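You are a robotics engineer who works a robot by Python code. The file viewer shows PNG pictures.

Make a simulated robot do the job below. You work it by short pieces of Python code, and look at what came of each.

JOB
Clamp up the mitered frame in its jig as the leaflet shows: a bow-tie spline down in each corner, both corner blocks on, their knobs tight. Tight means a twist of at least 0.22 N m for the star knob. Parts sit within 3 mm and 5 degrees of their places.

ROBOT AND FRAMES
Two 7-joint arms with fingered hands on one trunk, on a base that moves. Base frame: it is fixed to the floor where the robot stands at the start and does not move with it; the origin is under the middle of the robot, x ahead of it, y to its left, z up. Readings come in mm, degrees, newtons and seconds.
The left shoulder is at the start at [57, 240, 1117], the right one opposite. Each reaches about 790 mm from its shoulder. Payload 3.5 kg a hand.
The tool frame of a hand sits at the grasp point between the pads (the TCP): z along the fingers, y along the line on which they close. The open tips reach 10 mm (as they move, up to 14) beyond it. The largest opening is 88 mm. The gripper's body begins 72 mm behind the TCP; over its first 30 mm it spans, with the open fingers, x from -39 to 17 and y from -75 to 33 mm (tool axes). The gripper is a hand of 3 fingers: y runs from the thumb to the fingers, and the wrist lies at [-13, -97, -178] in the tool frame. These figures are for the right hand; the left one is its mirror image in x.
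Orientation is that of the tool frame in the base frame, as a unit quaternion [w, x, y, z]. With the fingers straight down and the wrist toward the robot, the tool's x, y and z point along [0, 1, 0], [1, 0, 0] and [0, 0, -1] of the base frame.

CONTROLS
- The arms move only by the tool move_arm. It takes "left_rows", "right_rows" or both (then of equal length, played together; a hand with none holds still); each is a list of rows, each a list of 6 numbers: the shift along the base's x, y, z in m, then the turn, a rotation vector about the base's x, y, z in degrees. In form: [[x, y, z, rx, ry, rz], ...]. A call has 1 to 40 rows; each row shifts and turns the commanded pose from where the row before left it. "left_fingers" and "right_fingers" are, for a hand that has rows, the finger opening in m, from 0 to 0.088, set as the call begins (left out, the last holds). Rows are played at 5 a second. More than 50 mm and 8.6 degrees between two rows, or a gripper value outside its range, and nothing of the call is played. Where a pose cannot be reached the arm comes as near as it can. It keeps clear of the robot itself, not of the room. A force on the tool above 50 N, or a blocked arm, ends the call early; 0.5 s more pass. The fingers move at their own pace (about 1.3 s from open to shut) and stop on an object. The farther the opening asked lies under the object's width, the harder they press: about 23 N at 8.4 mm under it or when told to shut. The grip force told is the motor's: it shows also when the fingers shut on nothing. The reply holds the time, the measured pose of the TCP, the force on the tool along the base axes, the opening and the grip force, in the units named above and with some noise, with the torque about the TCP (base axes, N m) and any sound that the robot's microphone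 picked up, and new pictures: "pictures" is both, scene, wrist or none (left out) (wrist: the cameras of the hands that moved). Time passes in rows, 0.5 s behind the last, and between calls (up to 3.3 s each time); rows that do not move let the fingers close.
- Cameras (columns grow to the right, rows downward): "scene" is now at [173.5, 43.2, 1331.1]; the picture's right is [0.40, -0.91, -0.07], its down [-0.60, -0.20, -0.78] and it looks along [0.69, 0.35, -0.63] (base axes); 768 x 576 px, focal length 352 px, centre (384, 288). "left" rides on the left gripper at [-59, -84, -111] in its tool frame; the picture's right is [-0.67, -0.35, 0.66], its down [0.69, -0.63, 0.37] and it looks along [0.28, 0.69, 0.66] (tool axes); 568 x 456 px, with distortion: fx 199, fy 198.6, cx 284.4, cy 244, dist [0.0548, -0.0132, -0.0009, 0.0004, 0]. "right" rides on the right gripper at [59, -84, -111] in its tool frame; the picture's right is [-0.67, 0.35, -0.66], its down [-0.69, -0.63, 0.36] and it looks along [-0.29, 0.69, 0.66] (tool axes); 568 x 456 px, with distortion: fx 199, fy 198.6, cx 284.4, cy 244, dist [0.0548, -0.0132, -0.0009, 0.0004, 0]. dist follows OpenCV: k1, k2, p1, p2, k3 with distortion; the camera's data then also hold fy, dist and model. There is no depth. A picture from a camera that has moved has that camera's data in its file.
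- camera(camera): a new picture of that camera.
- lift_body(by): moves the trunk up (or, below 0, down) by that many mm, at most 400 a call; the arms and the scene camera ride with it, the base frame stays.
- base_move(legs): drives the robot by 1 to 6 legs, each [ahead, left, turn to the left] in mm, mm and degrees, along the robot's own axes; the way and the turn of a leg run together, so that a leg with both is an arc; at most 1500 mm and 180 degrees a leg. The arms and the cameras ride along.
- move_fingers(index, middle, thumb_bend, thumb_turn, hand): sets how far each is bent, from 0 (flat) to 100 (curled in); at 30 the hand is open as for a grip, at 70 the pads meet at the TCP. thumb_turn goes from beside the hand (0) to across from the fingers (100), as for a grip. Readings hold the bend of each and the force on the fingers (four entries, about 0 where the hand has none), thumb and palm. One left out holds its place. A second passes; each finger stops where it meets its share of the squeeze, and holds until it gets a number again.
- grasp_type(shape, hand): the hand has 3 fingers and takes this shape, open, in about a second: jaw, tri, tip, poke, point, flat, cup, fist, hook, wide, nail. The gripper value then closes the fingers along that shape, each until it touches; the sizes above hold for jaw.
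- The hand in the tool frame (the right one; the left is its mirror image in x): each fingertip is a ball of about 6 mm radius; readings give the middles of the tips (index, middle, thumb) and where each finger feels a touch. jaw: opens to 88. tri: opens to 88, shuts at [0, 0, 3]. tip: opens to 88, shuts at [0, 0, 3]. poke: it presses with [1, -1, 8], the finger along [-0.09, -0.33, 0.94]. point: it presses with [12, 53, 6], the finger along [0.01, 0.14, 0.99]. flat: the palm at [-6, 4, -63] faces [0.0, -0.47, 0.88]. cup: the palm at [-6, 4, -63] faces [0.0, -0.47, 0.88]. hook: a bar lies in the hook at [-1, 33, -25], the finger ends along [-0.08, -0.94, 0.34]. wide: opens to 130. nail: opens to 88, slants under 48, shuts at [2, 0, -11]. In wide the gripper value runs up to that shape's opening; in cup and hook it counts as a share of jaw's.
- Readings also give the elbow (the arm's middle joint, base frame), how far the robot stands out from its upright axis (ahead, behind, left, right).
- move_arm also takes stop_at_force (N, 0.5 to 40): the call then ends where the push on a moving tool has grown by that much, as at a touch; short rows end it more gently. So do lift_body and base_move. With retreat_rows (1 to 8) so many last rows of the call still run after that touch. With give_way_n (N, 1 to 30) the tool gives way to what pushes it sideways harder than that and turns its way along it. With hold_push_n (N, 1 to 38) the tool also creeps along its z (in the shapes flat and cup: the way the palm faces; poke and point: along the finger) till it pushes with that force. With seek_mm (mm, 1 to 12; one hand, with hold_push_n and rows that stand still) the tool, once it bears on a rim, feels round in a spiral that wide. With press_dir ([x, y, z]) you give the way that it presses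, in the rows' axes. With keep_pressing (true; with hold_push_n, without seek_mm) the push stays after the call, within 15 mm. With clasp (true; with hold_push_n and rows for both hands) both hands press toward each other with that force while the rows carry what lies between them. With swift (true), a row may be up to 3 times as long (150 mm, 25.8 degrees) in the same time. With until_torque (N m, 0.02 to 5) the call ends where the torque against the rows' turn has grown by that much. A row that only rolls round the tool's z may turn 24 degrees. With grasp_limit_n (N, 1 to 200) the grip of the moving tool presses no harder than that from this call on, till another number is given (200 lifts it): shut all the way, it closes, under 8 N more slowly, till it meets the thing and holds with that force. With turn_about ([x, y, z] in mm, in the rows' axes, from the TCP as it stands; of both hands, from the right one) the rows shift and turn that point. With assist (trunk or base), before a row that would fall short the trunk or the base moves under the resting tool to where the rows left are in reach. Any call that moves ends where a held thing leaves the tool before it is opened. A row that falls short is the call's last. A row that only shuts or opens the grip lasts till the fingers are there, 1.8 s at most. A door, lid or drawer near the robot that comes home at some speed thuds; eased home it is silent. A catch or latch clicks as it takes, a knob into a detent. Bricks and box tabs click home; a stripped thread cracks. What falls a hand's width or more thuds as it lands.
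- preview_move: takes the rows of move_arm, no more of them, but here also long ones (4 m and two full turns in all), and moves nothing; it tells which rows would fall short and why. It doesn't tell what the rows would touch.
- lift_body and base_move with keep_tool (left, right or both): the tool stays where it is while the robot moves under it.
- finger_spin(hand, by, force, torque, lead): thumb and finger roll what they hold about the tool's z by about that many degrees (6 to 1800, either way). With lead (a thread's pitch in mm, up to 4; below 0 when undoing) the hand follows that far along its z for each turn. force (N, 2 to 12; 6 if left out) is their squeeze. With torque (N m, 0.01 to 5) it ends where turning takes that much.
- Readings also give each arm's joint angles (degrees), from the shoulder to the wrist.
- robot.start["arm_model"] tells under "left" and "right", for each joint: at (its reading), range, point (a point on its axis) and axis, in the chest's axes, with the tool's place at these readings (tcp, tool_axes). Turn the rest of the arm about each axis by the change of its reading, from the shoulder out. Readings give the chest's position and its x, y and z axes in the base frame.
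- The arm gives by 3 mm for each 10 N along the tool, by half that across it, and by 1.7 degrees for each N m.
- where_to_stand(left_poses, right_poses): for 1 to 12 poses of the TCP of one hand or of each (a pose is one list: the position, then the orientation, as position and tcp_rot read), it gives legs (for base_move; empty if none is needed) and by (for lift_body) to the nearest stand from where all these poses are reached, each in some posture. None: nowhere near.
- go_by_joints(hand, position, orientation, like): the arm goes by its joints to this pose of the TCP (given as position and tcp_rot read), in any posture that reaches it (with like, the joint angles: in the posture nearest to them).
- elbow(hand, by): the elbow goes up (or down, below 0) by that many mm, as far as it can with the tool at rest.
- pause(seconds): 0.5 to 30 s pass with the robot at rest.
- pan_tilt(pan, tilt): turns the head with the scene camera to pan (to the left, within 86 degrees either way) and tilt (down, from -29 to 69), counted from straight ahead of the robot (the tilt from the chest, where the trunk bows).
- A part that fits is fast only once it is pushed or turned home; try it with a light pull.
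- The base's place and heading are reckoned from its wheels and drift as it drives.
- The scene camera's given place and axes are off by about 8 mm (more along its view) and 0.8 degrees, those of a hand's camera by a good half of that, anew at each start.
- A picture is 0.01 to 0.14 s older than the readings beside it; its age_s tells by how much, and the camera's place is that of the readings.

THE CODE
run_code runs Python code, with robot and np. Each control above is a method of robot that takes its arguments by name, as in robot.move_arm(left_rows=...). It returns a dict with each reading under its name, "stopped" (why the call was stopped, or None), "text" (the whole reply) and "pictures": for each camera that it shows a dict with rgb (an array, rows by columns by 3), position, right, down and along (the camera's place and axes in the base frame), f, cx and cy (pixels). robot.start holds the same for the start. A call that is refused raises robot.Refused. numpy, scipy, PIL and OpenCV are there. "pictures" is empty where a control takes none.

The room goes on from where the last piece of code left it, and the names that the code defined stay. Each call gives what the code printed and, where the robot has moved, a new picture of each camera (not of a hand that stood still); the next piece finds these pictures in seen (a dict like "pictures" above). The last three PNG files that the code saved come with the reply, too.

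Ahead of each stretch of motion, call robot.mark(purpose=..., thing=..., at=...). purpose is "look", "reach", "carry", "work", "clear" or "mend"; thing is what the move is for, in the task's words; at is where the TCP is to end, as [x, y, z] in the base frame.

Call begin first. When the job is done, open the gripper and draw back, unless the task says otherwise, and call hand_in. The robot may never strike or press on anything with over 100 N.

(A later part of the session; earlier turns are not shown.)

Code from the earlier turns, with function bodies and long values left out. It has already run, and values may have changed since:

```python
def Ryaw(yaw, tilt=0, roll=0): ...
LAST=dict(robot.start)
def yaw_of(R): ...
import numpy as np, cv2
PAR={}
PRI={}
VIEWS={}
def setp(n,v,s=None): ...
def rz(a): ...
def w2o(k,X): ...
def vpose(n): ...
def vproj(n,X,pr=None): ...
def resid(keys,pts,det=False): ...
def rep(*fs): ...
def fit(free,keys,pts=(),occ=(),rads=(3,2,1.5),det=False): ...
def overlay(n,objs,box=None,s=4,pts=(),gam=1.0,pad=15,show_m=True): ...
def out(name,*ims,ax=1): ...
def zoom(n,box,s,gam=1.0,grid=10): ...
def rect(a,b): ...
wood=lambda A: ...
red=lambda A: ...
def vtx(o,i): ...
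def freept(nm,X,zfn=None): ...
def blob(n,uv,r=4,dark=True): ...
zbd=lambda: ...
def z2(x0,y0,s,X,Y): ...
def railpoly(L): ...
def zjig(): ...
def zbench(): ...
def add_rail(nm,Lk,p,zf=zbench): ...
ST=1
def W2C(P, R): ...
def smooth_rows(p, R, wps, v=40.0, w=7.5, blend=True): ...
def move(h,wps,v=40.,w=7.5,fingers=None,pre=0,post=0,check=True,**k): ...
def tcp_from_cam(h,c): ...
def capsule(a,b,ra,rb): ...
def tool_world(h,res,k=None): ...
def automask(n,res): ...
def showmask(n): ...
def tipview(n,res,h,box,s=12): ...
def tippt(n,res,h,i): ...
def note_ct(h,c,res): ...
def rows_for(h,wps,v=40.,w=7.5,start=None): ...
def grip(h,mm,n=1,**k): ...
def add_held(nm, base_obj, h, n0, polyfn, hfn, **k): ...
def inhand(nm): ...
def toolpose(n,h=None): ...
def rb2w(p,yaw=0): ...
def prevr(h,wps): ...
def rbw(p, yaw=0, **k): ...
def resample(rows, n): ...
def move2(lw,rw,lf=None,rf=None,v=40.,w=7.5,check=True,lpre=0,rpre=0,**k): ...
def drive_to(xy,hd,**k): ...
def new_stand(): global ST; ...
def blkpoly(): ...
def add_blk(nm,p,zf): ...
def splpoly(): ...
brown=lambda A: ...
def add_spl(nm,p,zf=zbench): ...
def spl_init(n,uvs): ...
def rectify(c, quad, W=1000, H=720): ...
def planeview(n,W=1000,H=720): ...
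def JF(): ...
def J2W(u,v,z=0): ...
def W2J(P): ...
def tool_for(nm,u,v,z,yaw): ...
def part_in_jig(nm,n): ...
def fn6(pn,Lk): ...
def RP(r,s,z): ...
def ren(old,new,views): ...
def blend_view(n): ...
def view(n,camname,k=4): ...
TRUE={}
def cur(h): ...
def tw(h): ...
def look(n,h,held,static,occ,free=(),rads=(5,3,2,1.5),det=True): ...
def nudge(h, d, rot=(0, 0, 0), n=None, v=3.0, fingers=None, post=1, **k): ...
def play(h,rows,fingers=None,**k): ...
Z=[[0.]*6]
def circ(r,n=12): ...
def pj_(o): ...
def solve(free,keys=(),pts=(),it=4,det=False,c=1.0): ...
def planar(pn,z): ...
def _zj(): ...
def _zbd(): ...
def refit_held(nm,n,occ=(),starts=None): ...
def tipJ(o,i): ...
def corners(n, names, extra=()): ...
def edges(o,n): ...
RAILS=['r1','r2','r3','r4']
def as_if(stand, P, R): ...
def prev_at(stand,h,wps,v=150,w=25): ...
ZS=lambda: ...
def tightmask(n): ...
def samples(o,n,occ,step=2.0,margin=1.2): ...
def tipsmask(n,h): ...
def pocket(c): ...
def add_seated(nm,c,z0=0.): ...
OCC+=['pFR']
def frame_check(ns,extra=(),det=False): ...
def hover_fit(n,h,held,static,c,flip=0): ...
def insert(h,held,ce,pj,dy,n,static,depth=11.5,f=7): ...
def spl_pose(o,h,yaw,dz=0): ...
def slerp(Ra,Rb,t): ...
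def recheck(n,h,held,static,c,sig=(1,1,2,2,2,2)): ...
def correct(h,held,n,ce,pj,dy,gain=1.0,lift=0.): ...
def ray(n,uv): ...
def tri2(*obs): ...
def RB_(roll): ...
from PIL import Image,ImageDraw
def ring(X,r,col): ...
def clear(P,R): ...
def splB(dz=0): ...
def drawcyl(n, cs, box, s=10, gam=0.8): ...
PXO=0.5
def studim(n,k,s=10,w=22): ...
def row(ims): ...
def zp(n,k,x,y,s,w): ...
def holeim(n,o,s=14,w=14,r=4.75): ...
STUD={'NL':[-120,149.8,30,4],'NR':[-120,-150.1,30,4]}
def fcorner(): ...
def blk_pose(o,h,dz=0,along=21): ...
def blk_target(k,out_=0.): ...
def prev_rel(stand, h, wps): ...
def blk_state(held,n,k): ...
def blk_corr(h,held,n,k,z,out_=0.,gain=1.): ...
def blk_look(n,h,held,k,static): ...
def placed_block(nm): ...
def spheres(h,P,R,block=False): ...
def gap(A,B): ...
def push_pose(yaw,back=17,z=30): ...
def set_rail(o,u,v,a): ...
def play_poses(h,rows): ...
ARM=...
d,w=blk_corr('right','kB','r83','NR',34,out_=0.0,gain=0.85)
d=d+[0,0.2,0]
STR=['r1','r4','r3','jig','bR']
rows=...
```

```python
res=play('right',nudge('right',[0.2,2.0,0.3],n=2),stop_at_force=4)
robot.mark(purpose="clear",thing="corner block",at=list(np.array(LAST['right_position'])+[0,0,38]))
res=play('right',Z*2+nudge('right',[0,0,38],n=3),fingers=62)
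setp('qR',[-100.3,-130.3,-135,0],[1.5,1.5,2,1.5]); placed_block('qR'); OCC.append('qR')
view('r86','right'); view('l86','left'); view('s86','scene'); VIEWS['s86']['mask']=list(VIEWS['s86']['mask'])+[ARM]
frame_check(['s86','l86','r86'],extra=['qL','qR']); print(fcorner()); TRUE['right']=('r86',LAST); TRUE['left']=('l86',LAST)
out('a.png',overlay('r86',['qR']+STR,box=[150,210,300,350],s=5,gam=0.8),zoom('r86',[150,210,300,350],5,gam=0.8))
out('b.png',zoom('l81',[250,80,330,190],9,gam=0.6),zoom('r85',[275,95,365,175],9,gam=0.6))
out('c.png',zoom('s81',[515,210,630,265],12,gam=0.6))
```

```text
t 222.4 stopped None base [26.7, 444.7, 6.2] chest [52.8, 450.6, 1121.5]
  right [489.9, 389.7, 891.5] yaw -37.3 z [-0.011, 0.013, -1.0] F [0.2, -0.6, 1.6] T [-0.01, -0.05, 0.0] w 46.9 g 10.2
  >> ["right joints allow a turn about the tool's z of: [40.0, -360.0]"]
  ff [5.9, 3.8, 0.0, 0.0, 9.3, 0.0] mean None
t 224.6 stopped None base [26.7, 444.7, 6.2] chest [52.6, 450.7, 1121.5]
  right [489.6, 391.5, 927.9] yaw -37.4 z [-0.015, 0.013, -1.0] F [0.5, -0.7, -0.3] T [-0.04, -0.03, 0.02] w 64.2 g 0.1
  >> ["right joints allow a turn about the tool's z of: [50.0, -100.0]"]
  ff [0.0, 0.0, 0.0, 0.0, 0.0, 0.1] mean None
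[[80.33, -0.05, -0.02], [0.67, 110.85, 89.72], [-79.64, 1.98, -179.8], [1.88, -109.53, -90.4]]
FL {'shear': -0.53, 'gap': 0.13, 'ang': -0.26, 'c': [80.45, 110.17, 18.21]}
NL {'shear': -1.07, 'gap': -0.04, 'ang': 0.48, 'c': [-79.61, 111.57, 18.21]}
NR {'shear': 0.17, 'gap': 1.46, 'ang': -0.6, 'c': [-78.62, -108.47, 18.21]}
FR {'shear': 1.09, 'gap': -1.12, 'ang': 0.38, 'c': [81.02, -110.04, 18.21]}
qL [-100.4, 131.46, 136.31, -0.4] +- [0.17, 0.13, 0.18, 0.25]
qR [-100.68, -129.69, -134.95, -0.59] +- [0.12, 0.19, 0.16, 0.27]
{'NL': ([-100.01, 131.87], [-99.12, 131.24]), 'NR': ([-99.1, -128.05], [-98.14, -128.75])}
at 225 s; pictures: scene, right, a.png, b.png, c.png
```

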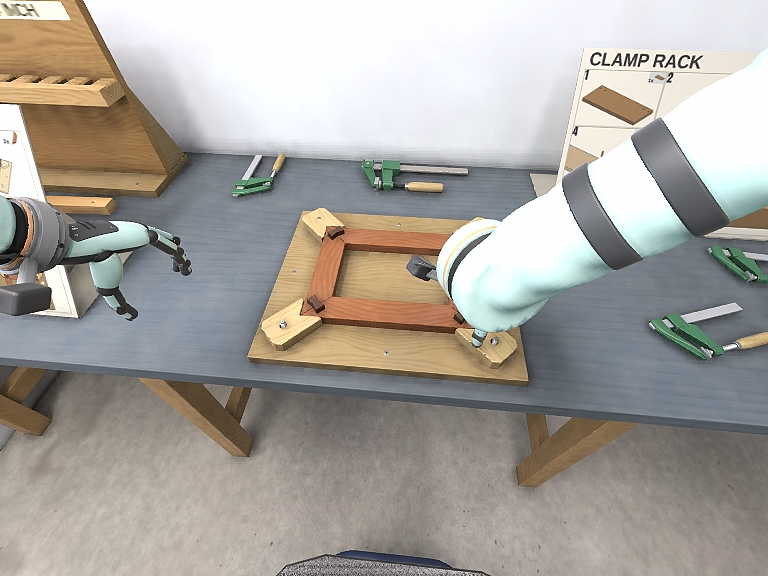

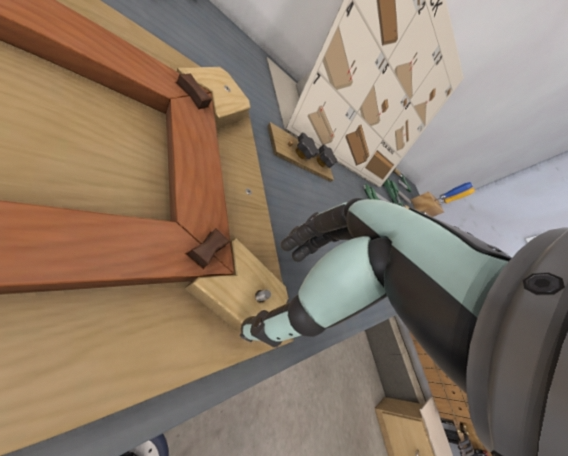

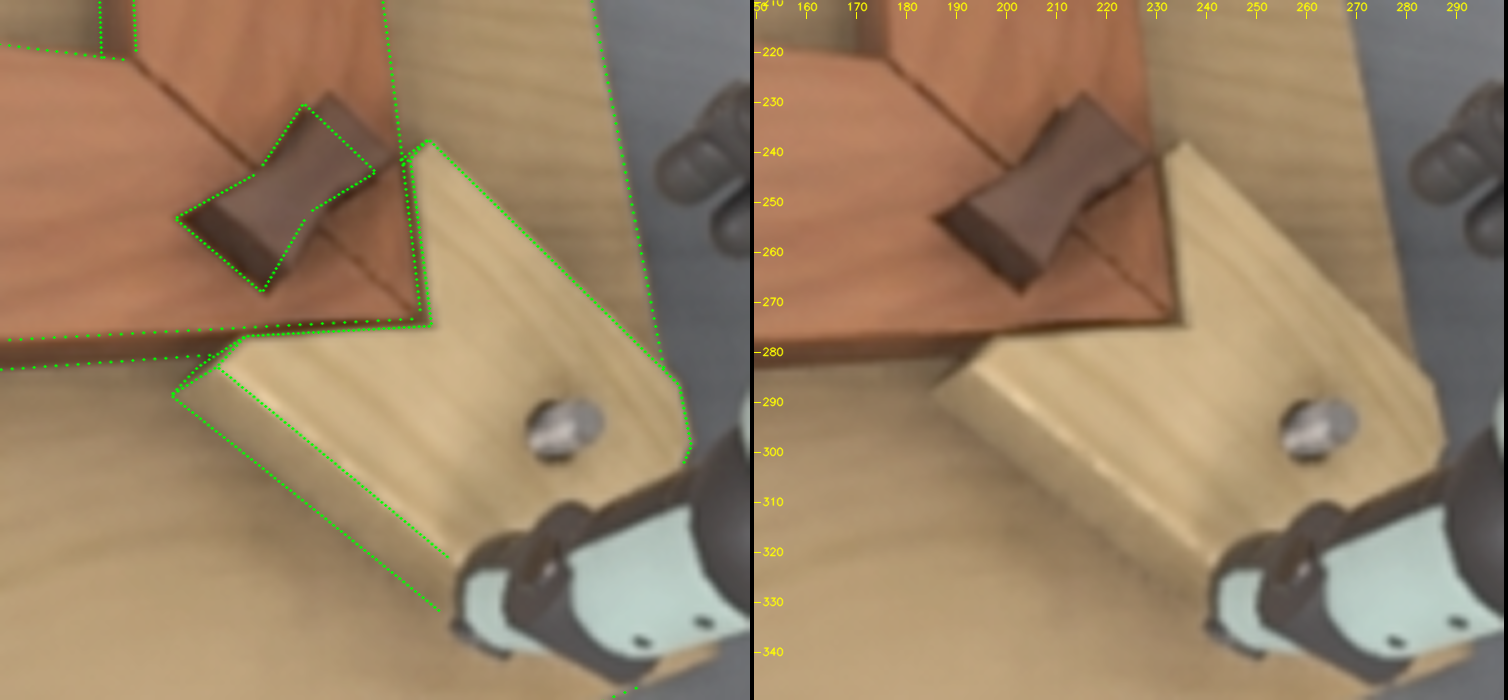

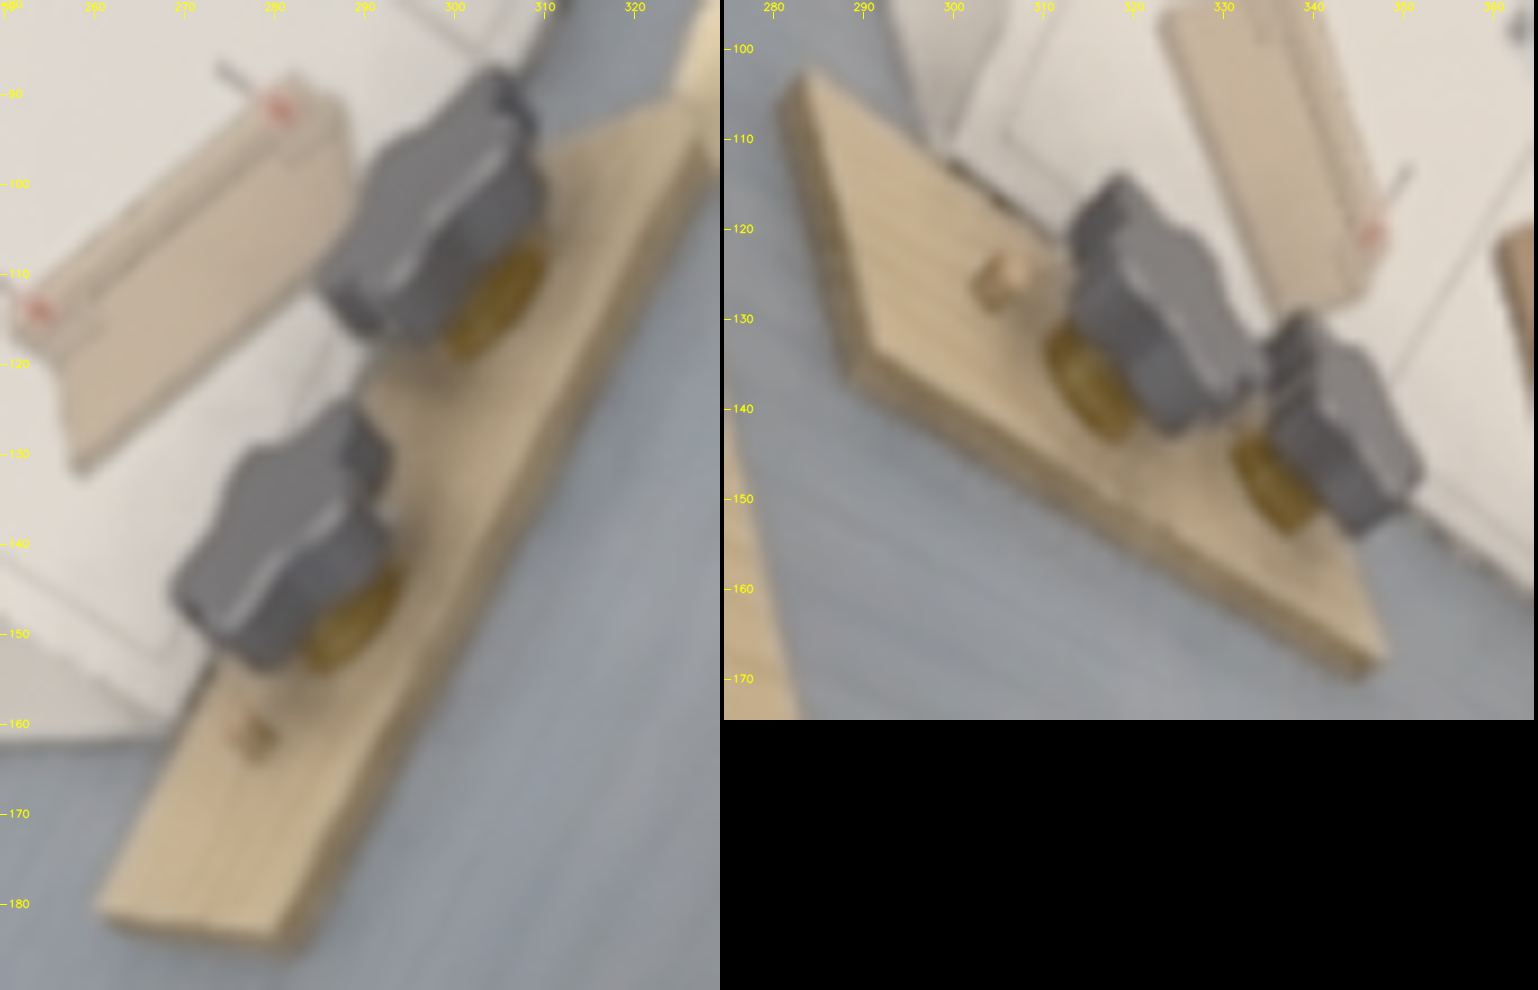

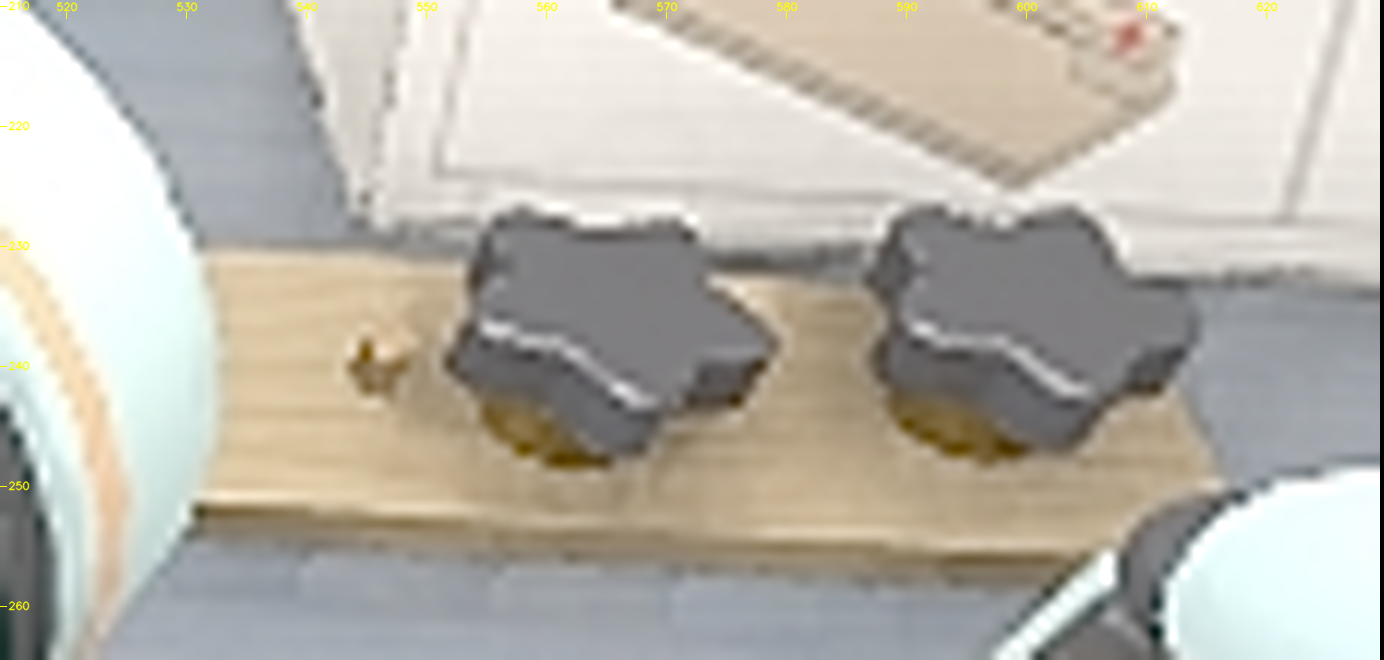

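```python
from scipy.optimize import least_squares
from scipy.ndimage import map_coordinates, gaussian_filter
import cv2
print('peg',tri2(('s81',(546,238.5)),('l81',(276.5,160.5)),('r85',(307,124))))
print('board',tri2(('l81',(280.5,182.5)),('r85',(291,133.5))),tri2(('l81',(260,180)),('r85',(284,102))),tri2(('l81',(327,92)),('r85',(348.5,167))))
print('k1',tri2(('s81',(565.5,235)),('l81',(279.5,137.5)),('r85',(325.5,127))),'k2',tri2(('s81',(601,234.5)),('l81',(295.5,101.5)),('r85',(345,139.5))))
print('leaflet bl',tri2(('s81',(545.5,228.5)),('l81',(268.5,161)),('r85',(299.5,111))))
print('leaflet tl',tri2(('s81',(582.5,50)),('l81',(88,41)),('s74',(597,64.5)),('r77',(431,96))))
KN=dict(r0=20.5,a=2.6,ztop=892,th=12,rf=13,zf=866)
KP={'k1':[740,226,0],'k2':[744,162,0]}
def star(r0,a,phi,n=60):
    t=np.arange(n)*2*np.pi/n; r=r0+a*np.cos(5*t); return np.c_[r*np.cos(t+np.radians(phi)),r*np.sin(t+np.radians(phi))]
def knobim(n,k,s=10,w=22,gam=0.6):
    x,y,ph=KP[k]; c=np.array([x,y,KN['ztop']]); p=vproj(n,c-[0,0,10])[0].astype(int); box=[p[0]-w,p[1]-w,p[0]+w,p[1]+w]
    im=drawcyl(n,[([x,y,KN['zf']],KN['rf'],'cyan')],box,s,gam); dr=ImageDraw.Draw(im); S=star(KN['r0'],KN['a'],ph)
    for z,col in ((KN['ztop'],'lime'),(KN['ztop']-KN['th'],'red')):
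        for a in (vproj(n,np.c_[S+[x,y],np.full(len(S),z)])-box[:2]+PXO)*s: dr.ellipse([a[0]-1,a[1]-1,a[0]+1,a[1]+1],fill=col)
    return im
row([knobim(n,'k1',9,21) for n in ('s81','l81','r85','s61')]).save('a.png'); row([knobim(n,'k2',9,21) for n in ('s81','l81','r85','r61')]).save('b.png')
```

```text
peg (array([732.4, 256. , 876. ]), [0.5, 0.8, 0.7])
board (array([708.5, 283.7, 863.6]), [0.1, 0.1]) (array([764.6, 289.1, 867. ]), [0.4, 0.4]) (array([708.1, 139.5, 872.2]), [0.0, 0.0])
k1 (array([731.3, 227.3, 890.3]), [0.7, 0.5, 0.7]) k2 (array([743.9, 164. , 890.1]), [1.7, 0.9, 0.8])
leaflet bl (array([775.9, 250.1, 865.4]), [2.1, 1.0, 1.2])
leaflet tl (array([ 931. ,  253.6, 1121.7]), [1.7, 1.2, 1.7, 3.8])
at 225 s; pictures: a.png, b.png
```

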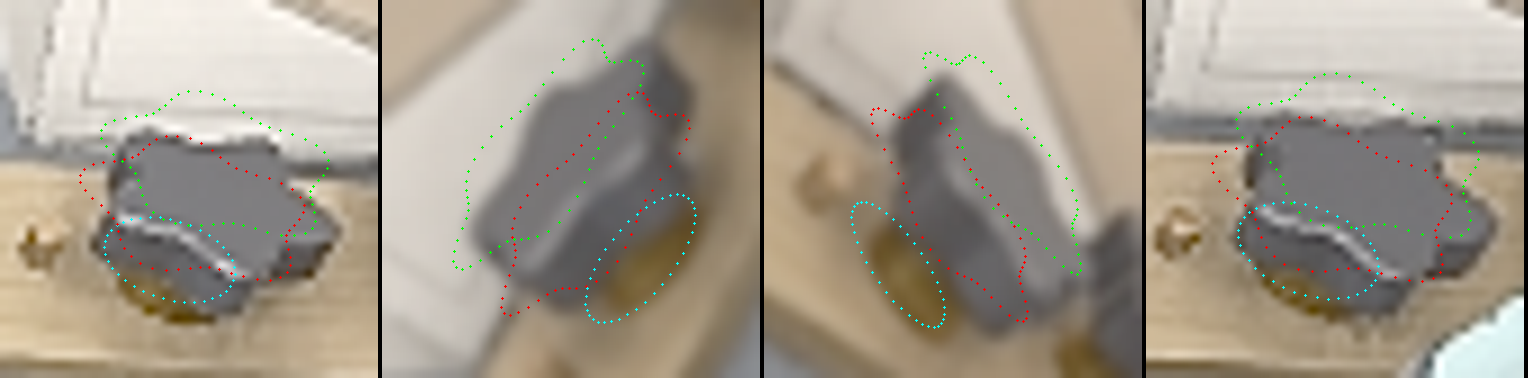

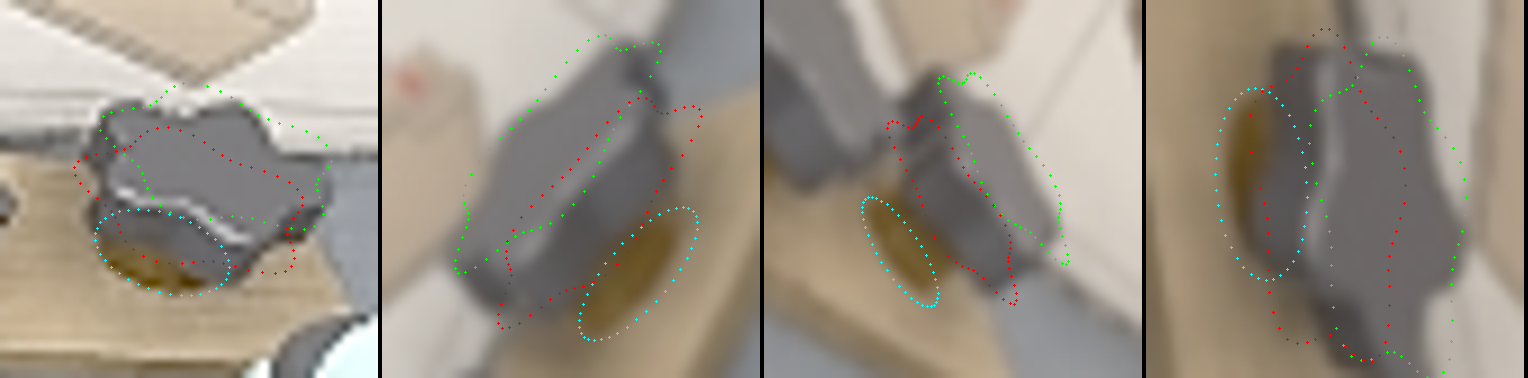

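```python
def sil_samples(n,S,t0,R,zs):
    # S: outline (N,2) in the part frame; returns (index, level, normal) of the points on the silhouette
    U=[vproj(n,t0+np.c_[S,np.full(len(S),z)]@R.T) for z in zs]; A=np.vstack(U); lo=A.min(0)-3; sc=8
    m=np.zeros(tuple((((A.max(0)-lo)+3)*sc).astype(int)[::-1]+1),np.uint8); q=lambda u:np.round((u-lo)*sc).astype(np.int32)
    for u in U: cv2.fillPoly(m,[q(u)],1)
    N=len(S)
    for i in range(N): cv2.fillPoly(m,[q(np.array([U[0][i],U[0][(i+1)%N],U[-1][(i+1)%N],U[-1][i]]))],1)
    dt=cv2.distanceTransform(m,cv2.DIST_L2,5); g=gaussian_filter(m.astype(float),4); gy,gx=np.gradient(g); o=[]
    for l,u in enumerate(U):
        for i in range(N):
            a=q(u[i])
            if dt[a[1],a[0]]<=2.0:
                nn=-np.array([gx[a[1],a[0]],gy[a[1],a[0]]]); 
                if np.linalg.norm(nn)>1e-3: o.append((i,l,nn/np.linalg.norm(nn),u[i]))
    return o
def edge_at(n,u,nn,rad,minc=12):
    v=VIEWS[n]
    if 'R_' not in v: v['R_']=gaussian_filter(v['c']['rgb'][:,:,0].astype(float),0.4)
    s=np.arange(-rad-0.75,rad+0.76,0.25); P=u+np.outer(s,nn); f=map_coordinates(v['R_'],[P[:,1],P[:,0]],order=3,mode='nearest',prefilter=False)
    g=f[6:]-f[:-6]; ss=s[3:-3]; j=int(np.argmax(g))
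    if g[j]<minc or j in (0,len(g)-1): return None
    den=g[j-1]-2*g[j]+g[j+1]; return u+nn*(ss[j]+(0.125*(g[j-1]-g[j+1])/den if den<0 else 0))
def inmask(n,u,key='mask'):
    return any(cv2.pointPolygonTest(np.array(p,np.float32).reshape(-1,1,2),(float(u[0]),float(u[1])),False)>0 for p in VIEWS[n].get(key,[]))
def knobfit(ks,views,shared=('r0','a','ztop','th'),rads=(3,2,1.5,1.2),verbose=True):
    def unpack(x):
        for i,k in enumerate(ks): KP[k]=list(x[3*i:3*i+3])
        for j,s in enumerate(shared): KN[s]=x[3*len(ks)+j]
    levels=lambda:[KN['ztop']-KN['th']*f for f in (0,.33,.66,1)]
    for rad in rads:
        M=[]
        for k in ks:
            for n in views[k]:
                S=star(KN['r0'],KN['a'],KP[k][2]); L=[]
                for i,l,nn,u in sil_samples(n,S,np.r_[KP[k][:2],0],np.eye(3),levels()):
                    if inmask(n,u,'kmask'): continue
                    e=edge_at(n,u,nn,rad)
                    if e is not None: L.append((i,l,*nn,*e))
                if L: M.append((k,n,np.array(L)))
        def f(x,det=False):
            unpack(x); r=[]
            for k,n,L in M:
                S=star(KN['r0'],KN['a'],KP[k][2]); X=np.c_[S[L[:,0].astype(int)]+KP[k][:2],np.array(levels())[L[:,1].astype(int)]]
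                r.append(((vproj(n,X)-L[:,4:6])*L[:,2:4]).sum(1))
                if det: print('  ',k,n,len(L),round(float(np.sqrt((r[-1]**2).mean())),2),round(float(np.median(abs(r[-1]))),2))
            return np.concatenate(r)
        x0=np.r_[np.concatenate([KP[k] for k in ks]),[KN[s] for s in shared]]; s=least_squares(f,x0,loss='cauchy',f_scale=0.4); r=f(s.x)
    if verbose: f(s.x,True); print({k:np.round(KP[k],2).tolist() for k in ks},{a:round(float(b),2) for a,b in KN.items()})
    return (1/(1+(r*2.5)**2)).sum()
KN.update(r0=19.5,a=2.5,ztop=890,th=11); KV={'k1':['s81','l81','l82','r85','s61','r61','s77'],'k2':['s81','l81','l82','r85','r61','s77']}
for k,xy in (('k1',[731.3,227.3]),('k2',[743,164])):
    best=None
    for ph in range(0,72,12):
        KP[k]=xy+[ph]; sc=knobfit([k],KV,shared=(),rads=(2.5,1.5),verbose=False)
        if best is None or sc>best[0]: best=(sc,list(KP[k]))
    KP[k]=best[1]; print(k,best)
knobfit(['k1','k2'],KV,rads=(2,1.5,1.2))
row([knobim(n,'k1',9,21) for n in ('s81','l81','r85','s61')]).save('a.png'); row([knobim(n,'k2',9,21) for n in ('s81','l81','r85','r61')]).save('b.png')
```

```text
k1 (np.float64(211.74259270902695), [np.float64(734.1190967419393), np.float64(225.9979163883846), np.float64(38.69426971174955)])
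k2 (np.float64(159.03489304573623), [np.float64(745.4997775591258), np.float64(161.89235493320658), np.float64(45.39198552333653)])
   k1 s81 61 0.52 0.46
   k1 l81 59 0.42 0.31
   k1 l82 55 0.26 0.14
   k1 r85 54 0.27 0.15
   k1 s61 59 0.24 0.14
   k1 r61 48 0.33 0.21
   k1 s77 61 0.23 0.12
   k2 s81 57 0.45 0.36
   k2 l81 46 0.48 0.41
   k2 l82 54 0.23 0.13
   k2 r85 53 0.29 0.16
   k2 r61 51 0.23 0.14
   k2 s77 59 0.22 0.12
{'k1': [732.52, 226.35, 38.34], 'k2': [743.87, 163.1, 44.57]} {'r0': 20.0, 'a': 3.09, 'ztop': 891.13, 'th': 11.13, 'rf': 13.0, 'zf': 866.0}
at 225 s; pictures: a.png, b.png
```

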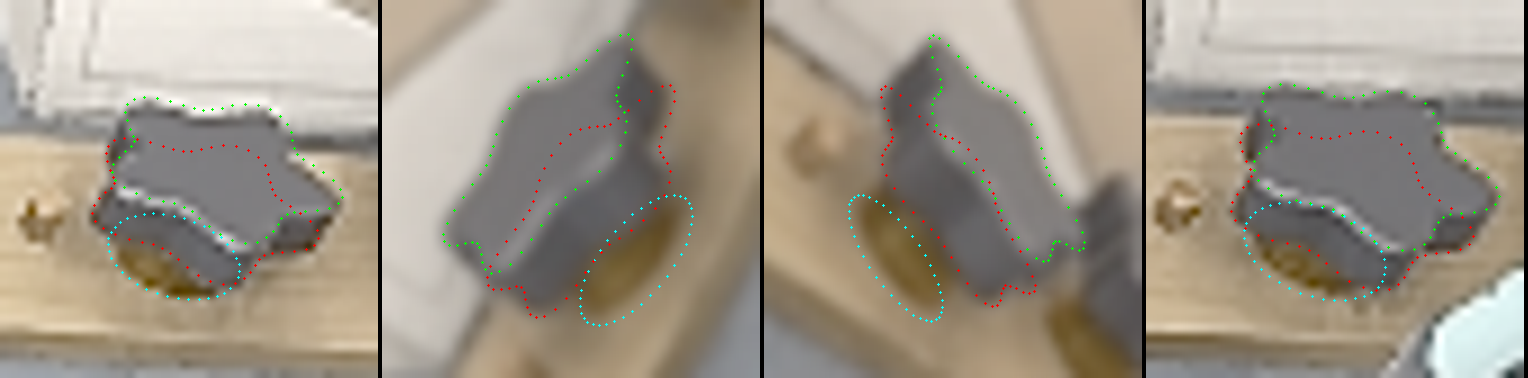

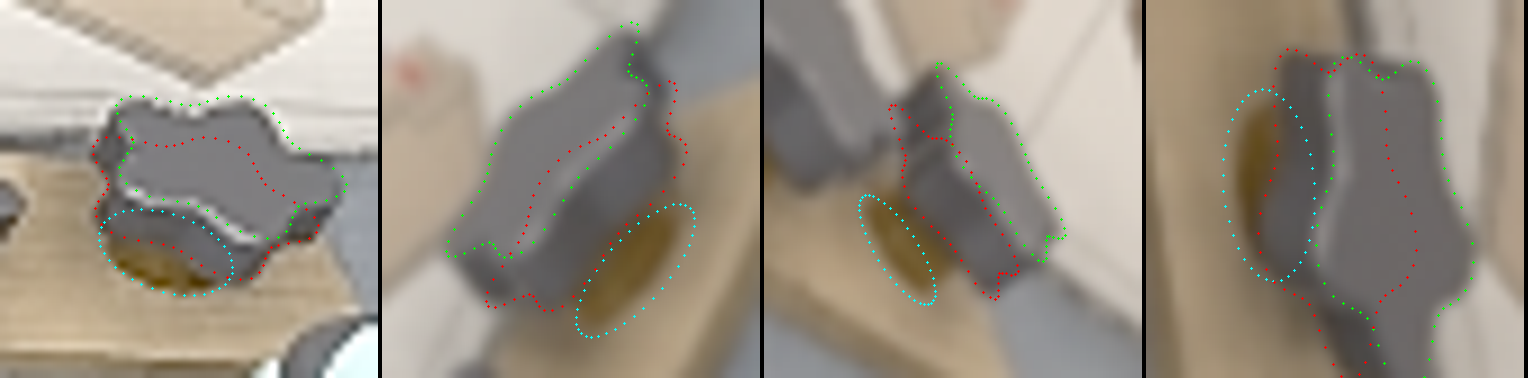

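```python
KN.update(rf=12,zf=866.3)
for n,uv in [('r86',(382,180)),('r86',(285,129)),('s81',(545.5,228.5)),('s81',(630,235)),('s77',(700,236))]:
    e,d=ray(n,uv); print(n,uv,(e+d*(862-e[2])/d[2]).round(1))
KC=np.array([-1.,-2.3,0])
def knob_pose(k,lobe,dz=0):
    R=Ryaw(KP[k][2]+72*lobe+2.3); return np.r_[KP[k][:2],KN['ztop']-2.8+dz]-R@KC,R
p0,R0=tw('right')
for k,l in (('k1',0),('k1',-1),('k2',0),('k2',-1)):
    P,R=knob_pose(k,l); print(k,l,P.round(1),robot.preview_move(right_rows=rows_for('right',[(P+[0,0,40],R),(P,R)],v=60,w=10))['text'].split('\n')[0][:200])
for k in ('NR','NL'):
    C=J2W(STUD[k][0],STUD[k][1],50)
    for y0 in (120,150,180,200):
        wps=[(C+[0,0,20],Ryaw(y0/2)),(C,Ryaw(y0))]+[(C,Ryaw(y)) for y in np.arange(y0-30,-61,-30)]
        rows=rows_for('right',wps,v=100,w=15); t=robot.preview_move(right_rows=rows)['text'].split('\n')[0]; print(k,y0,len(rows),t[:220])
```

```text
r86 (382, 180) [ 857.6 -225.6  862. ]
r86 (285, 129) [780.6 248.7 862. ]
s81 (545.5, 228.5) [778.4 246.9 862. ]
s81 (630, 235) [784.1  88.3 862. ]
s77 (700, 236) [798.4 -40.7 862. ]
k1 0 [733.6 228.6 888.3] every row is in reach
k1 -1 [735.  226.  888.3] every row is in reach
k2 0 [744.7 165.5 888.3] every row is in reach
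k2 -1 [746.4 163.  888.3] every row is in reach
NR 120 24 every row is in reach
NR 150 28 every row is in reach
NR 180 32 right hand would fall short: row 15, 16 (row 15: joint 5 at its end (1 is at the shoulder); short by 2.0 mm and 10.0 degrees; another posture of the arm reaches the last pose; with assist the robot looks for a place from
NR 200 33 right hand would fall short: row 15, 16, 17, 18, 19 (row 15: joint 5 at its end (1 is at the shoulder); short by 2.0 mm and 14.0 degrees; another posture of the arm reaches the last pose; with assist the robot looks for 
NL 120 24 right hand would fall short: row 20, 22, 23, 24 (row 20: the arm would meet the robot's body; short by 0.0 mm and 10.0 degrees; no clear posture reaches the last pose from here; it does with the base 71.0 mm ahead and 71
NL 150 28 right hand would fall short: row 23, 26, 27, 28 (row 23: the arm would meet the robot's body; short by 0.0 mm and 6.0 degrees; no clear posture reaches the last pose from here; it does with the base 71.0 mm ahead and 71.
NL 180 32 right hand would fall short: row 14, 15, 16, 17, 29, 30, 31, 32 (row 14: the arm would meet the robot's body; short by 2.0 mm and 8.0 degrees; no clear posture reaches the last pose from here; it does with the base 71.0 
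NL 200 33 right hand would fall short: row 14, 15, 16, 17, 18, 19, 20, 31, 32, 33 (row 14: the arm is stretched; short by 2.0 mm and 10.0 degrees; no clear posture reaches the last pose from here; it does with the base 71.0 mm ahe
at 225 s; pictures: scene
```

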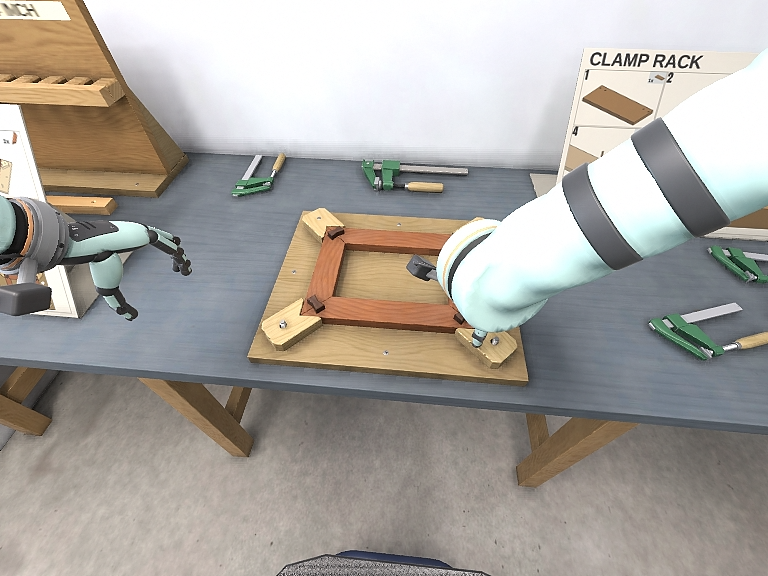

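```python
P,R=knob_pose('k1',0)
robot.mark(purpose="reach",thing="star knob",at=list(w2o(ST,P)))
res=move('right',[(np.r_[(p0*.8+P*.2)[:2],945],slerp(R0,R,0.25)),(np.r_[(p0*.1+P*.9)[:2],940],slerp(R0,R,0.95)),(P+[0,0,26],R)],v=36,fingers=55)
view('r87','right'); view('s87','scene'); print(LAST['right_fingertips'])
row([knobim('r87','k1',7,50),knobim('s87','k1',12,29)]).save('a.png')
```

```text
t 227.8 stopped None base [26.7, 444.7, 6.2] chest [55.0, 451.2, 1120.0]
  right [743.1, 253.9, 914.4] yaw 42.5 z [-0.002, -0.004, -1.0] F [-0.2, -0.4, -0.4] T [0.0, 0.06, 0.02] w 57.0 g 0.2
  >> ["right joints allow a turn about the tool's z of: [120.0, -20.0]"]
[[5.3, 32.7, 3.9], [-8.9, 33.3, 2.9], [0.3, -34.1, 2.7]]
at 228 s; pictures: scene, right, a.png
```

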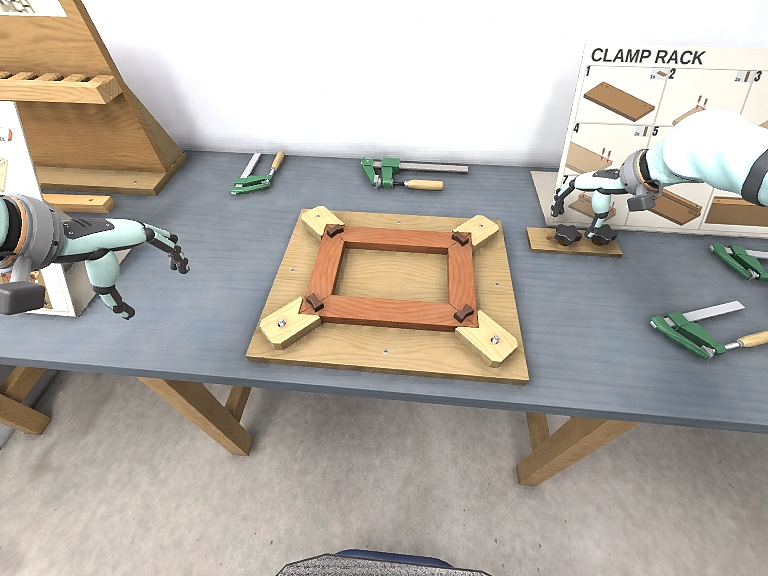

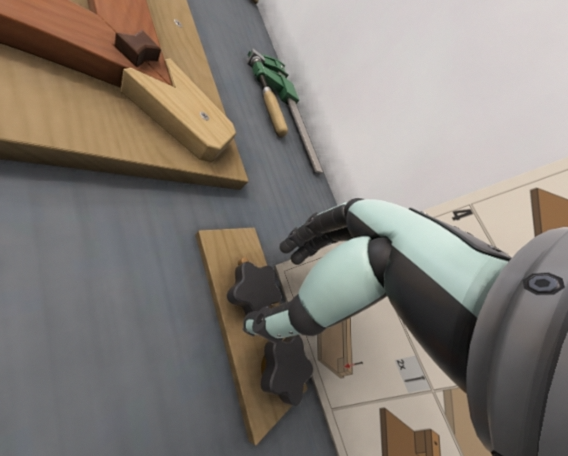

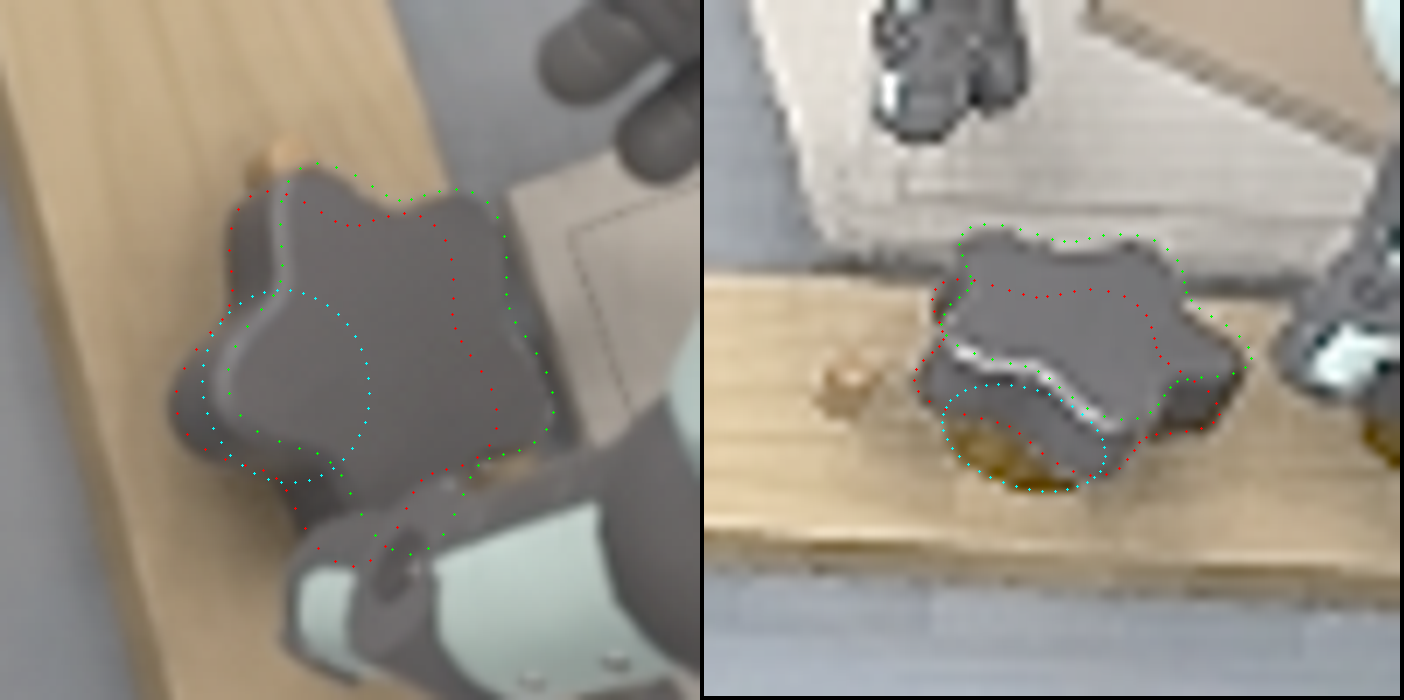

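```python
view('l87','left')
for o in ['pFR','pNR','pNL','pFL']:
    ce_,hd_=pocket(o[1:]); PAR[o][:3]=[ce_[0],ce_[1],hd_]; PRI[o]=(PAR[o].copy(),np.array([1.5,1.5,3,3.]))
frame_check(['s87','l87','r87'],extra=['qL','qR','pFR','pNR','pNL','pFL']); print(fcorner()); TRUE['right']=('r87',LAST)
VIEWS['r87']['kmask']=[[(240,310),(262,303),(300,290),(330,250),(360,340),(240,350)]]
knobfit(['k1'],{'k1':['r87','s87','l82','r85']},shared=(),rads=(1.5,1.2))
out('a.png',overlay('s87',RAILS+['qL','qR','pFR','pNR','pNL','pFL'],box=[240,195,540,390],s=5,gam=0.8))
P,R=knob_pose('k1',0); print(tw('right')[0],P)
res=move('right',[(P,R)],v=13)
res=grip('right',0,n=3,grasp_limit_n=10)
view('r88','right'); view('s88','scene')
row([knobim('r88','k1',7,50),knobim('s88','k1',12,29)]).save('b.png')
```

```text
[[80.41, 0.14, 0.17], [0.61, 110.88, 89.68], [-79.73, 1.11, -179.9], [0.52, -109.27, -90.3]]
FL {'shear': -0.53, 'gap': -0.18, 'ang': -0.49, 'c': [80.28, 110.26, 18.21]}
NL {'shear': -0.26, 'gap': 0.51, 'ang': 0.42, 'c': [-79.59, 111.19, 18.21]}
NR {'shear': 0.12, 'gap': 0.0, 'ang': -0.39, 'c': [-79.44, -108.84, 18.21]}
FR {'shear': -0.33, 'gap': 0.02, 'ang': 0.47, 'c': [80.56, -109.74, 18.21]}
qL [-100.38, 131.4, 136.29, -0.51] +- [0.17, 0.13, 0.18, 0.25]
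qR [-100.43, -129.6, -134.9, -1.09] +- [0.23, 0.23, 0.27, 0.37]
pFR [80.53, -110.06, 45.75, 0.12] +- [0.12, 0.23, 0.52, 0.15]
pNR [-79.53, -108.99, -45.24, 0.18] +- [0.28, 0.34, 0.95, 0.36]
pNL [-80.13, 111.03, 44.04, 0.49] +- [0.35, 0.24, 1.09, 0.42]
pFL [80.55, 109.92, -44.52, 0.33] +- [0.76, 0.32, 1.81, 0.65]
{'NL': ([-99.86, 131.03], [-99.17, 131.35]), 'NR': ([-99.42, -128.88], [-99.47, -128.67])}
   k1 r87 28 0.28 0.17
   k1 s87 61 0.22 0.15
   k1 l82 59 0.26 0.15
   k1 r85 53 0.26 0.16
{'k1': [732.36, 226.46, 38.1]} {'r0': 20.0, 'a': 3.09, 'ztop': 891.13, 'th': 11.13, 'rf': 12.0, 'zf': 866.3}
[732.9 227.5 914.5] [733.5 228.7 888.3]
t 229.5 stopped None base [26.7, 444.7, 6.2] chest [55.4, 451.2, 1120.0]
  right [743.6, 257.2, 887.8] yaw 43.0 z [-0.004, 0.002, -1.0] F [0.2, 0.5, 0.5] T [0.04, 0.01, -0.05] w 57.0 g 0.0
  >> ["right joints allow a turn about the tool's z of: [120.0, -20.0]"]
t 231.8 stopped None base [26.7, 444.7, 6.2] chest [55.4, 451.2, 1119.9]
  right [743.5, 257.4, 887.6] yaw 43.0 z [-0.005, 0.004, -1.0] F [0.2, -0.3, -0.5] T [0.02, 0.0, 0.05] w 29.0 g 8.3
  >> ["right joints allow a turn about the tool's z of: [120.0, -20.0]"]
  tips [[5.7, 19.4, 2.9], [-10.3, 17.9, 3.1], [0.2, -25.7, 2.6]] [4.8, 2.9, 0.1, 0.0, 7.7, 0.0]
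at 232 s; pictures: scene, right, a.png, b.png
```

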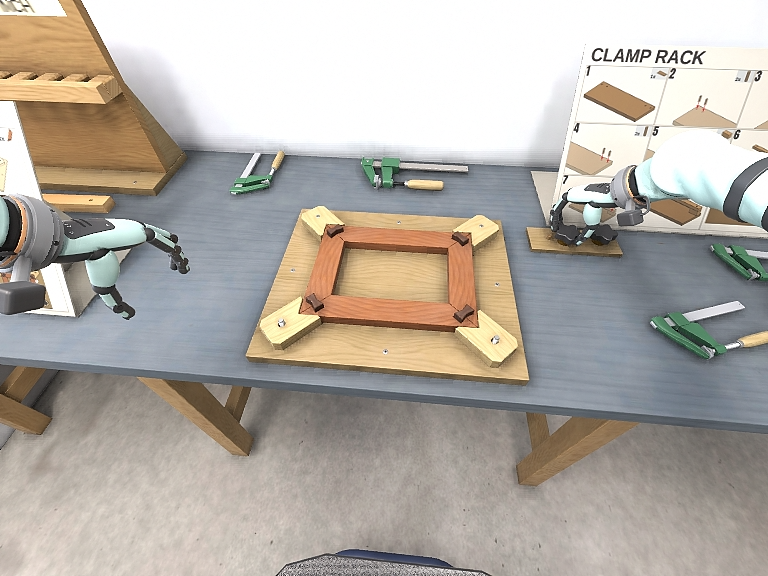

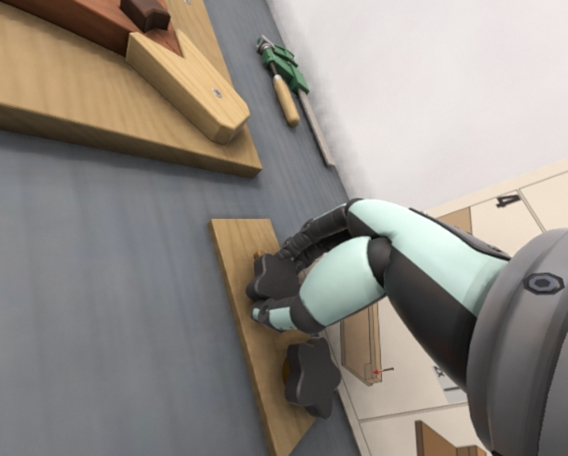

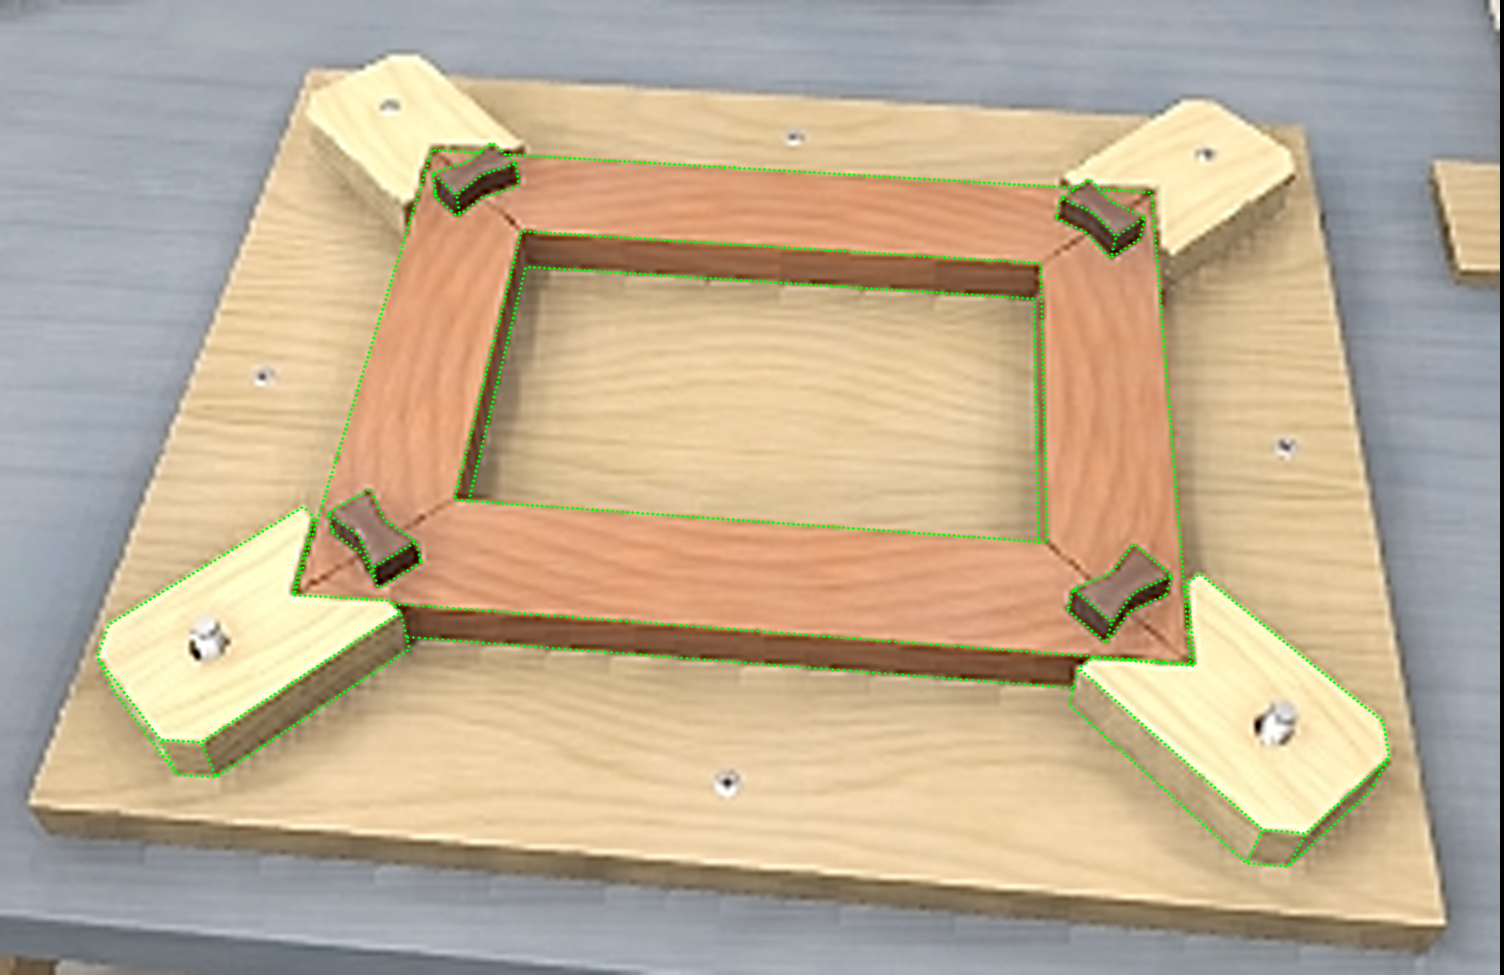

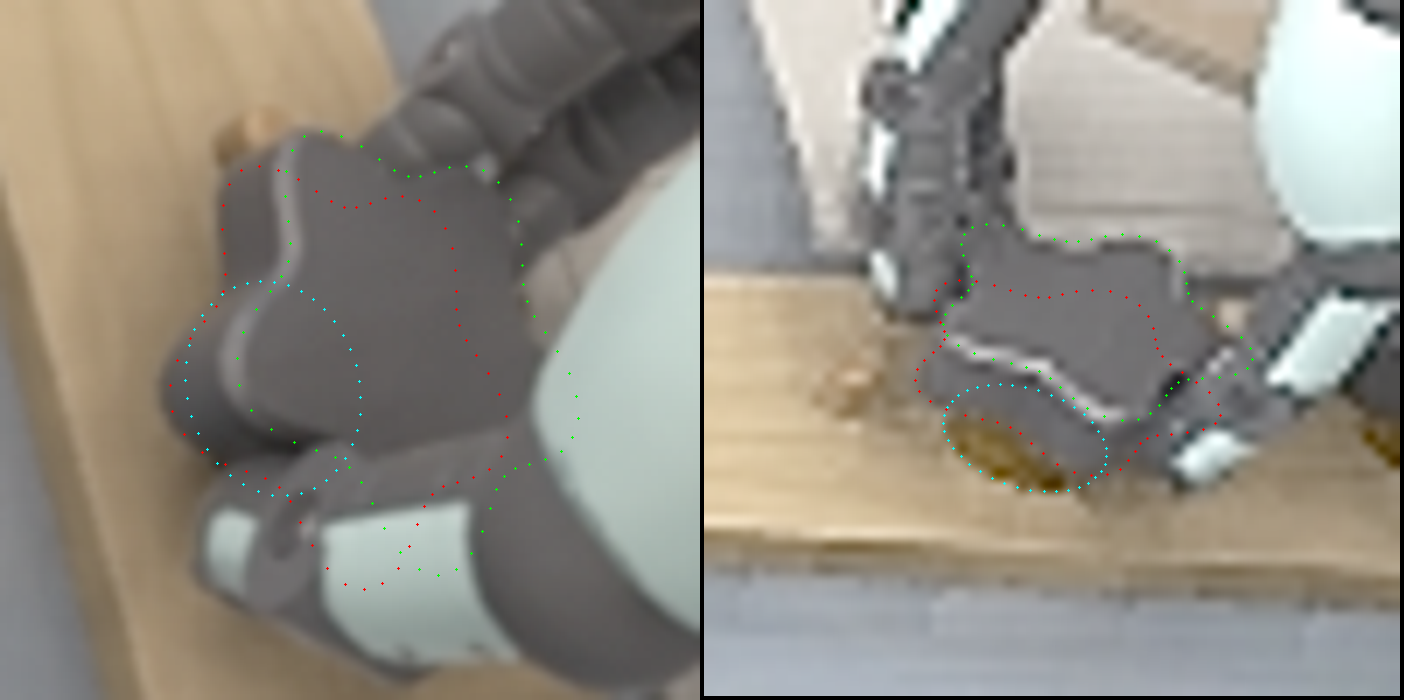

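```python
fit(['vr88','vs88'],[(o,n) for n in ('r88','s88') for o in ['jig','bR','r4','r1']],occ=OCC,rads=(2.5,1.5,1.2)); TRUE['right']=('r88',LAST)
KMR=[[(250,303),(256,298),(300,290),(308,280),(340,280),(340,340),(245,340)],[(275,254),(290,236),(320,220),(330,262),(299,273),(296,265),(283,262)]]
VIEWS['r88']['kmask']=KMR
def tipmask_scene(sn,h,hv,grow=1.0):
    P,R=toolpose(hv,h); e,Rv=vpose(sn); M=[]; tips=np.array(VIEWS[hv]['res'][h+'_fingertips'])[:3]
    for i,t in enumerate(tips):
        k=t+([0,14,-22] if i<2 else [0,-16,-22]); X=np.array([t,k])@R.T+P; u=vproj(sn,X); r=VIEWS[sn]['c']['f']/((X[0]-e)@Rv[:,2])
        M.append(capsule(u[0],u[1],(6.5 if i<2 else 8.5)*r+grow,9.5*r+grow))
    VIEWS[sn]['kmask']=M
tipmask_scene('s88','right','r88')
knobfit(['k1'],{'k1':['r88','s88']},shared=(),rads=(2,1.5,1.2))
Pt,Rt=toolpose('r88'); KH=dict(t=Rt.T@(np.r_[KP['k1'][:2],KN['ztop']]-Pt),R=Rt.T@rz(KP['k1'][2])); print(KH['t'],KP['k1'][2]-yaw_of(Rt),Rt[:,2])
row([knobim('r88','k1',7,50),knobim('s88','k1',12,29)]).save('b.png')
```

```text
k1 r88 21 0.36 0.18
   k1 s88 20 0.31 0.22
{'k1': [733.22, 226.33, 36.86]} {'r0': 20.0, 'a': 3.09, 'ztop': 891.13, 'th': 11.13, 'rf': 12.0, 'zf': 866.3}
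[-1.7 -2.7 -3.1] -3.9096002810410084 [-0.  0. -1.]
at 232 s; pictures: b.png
```

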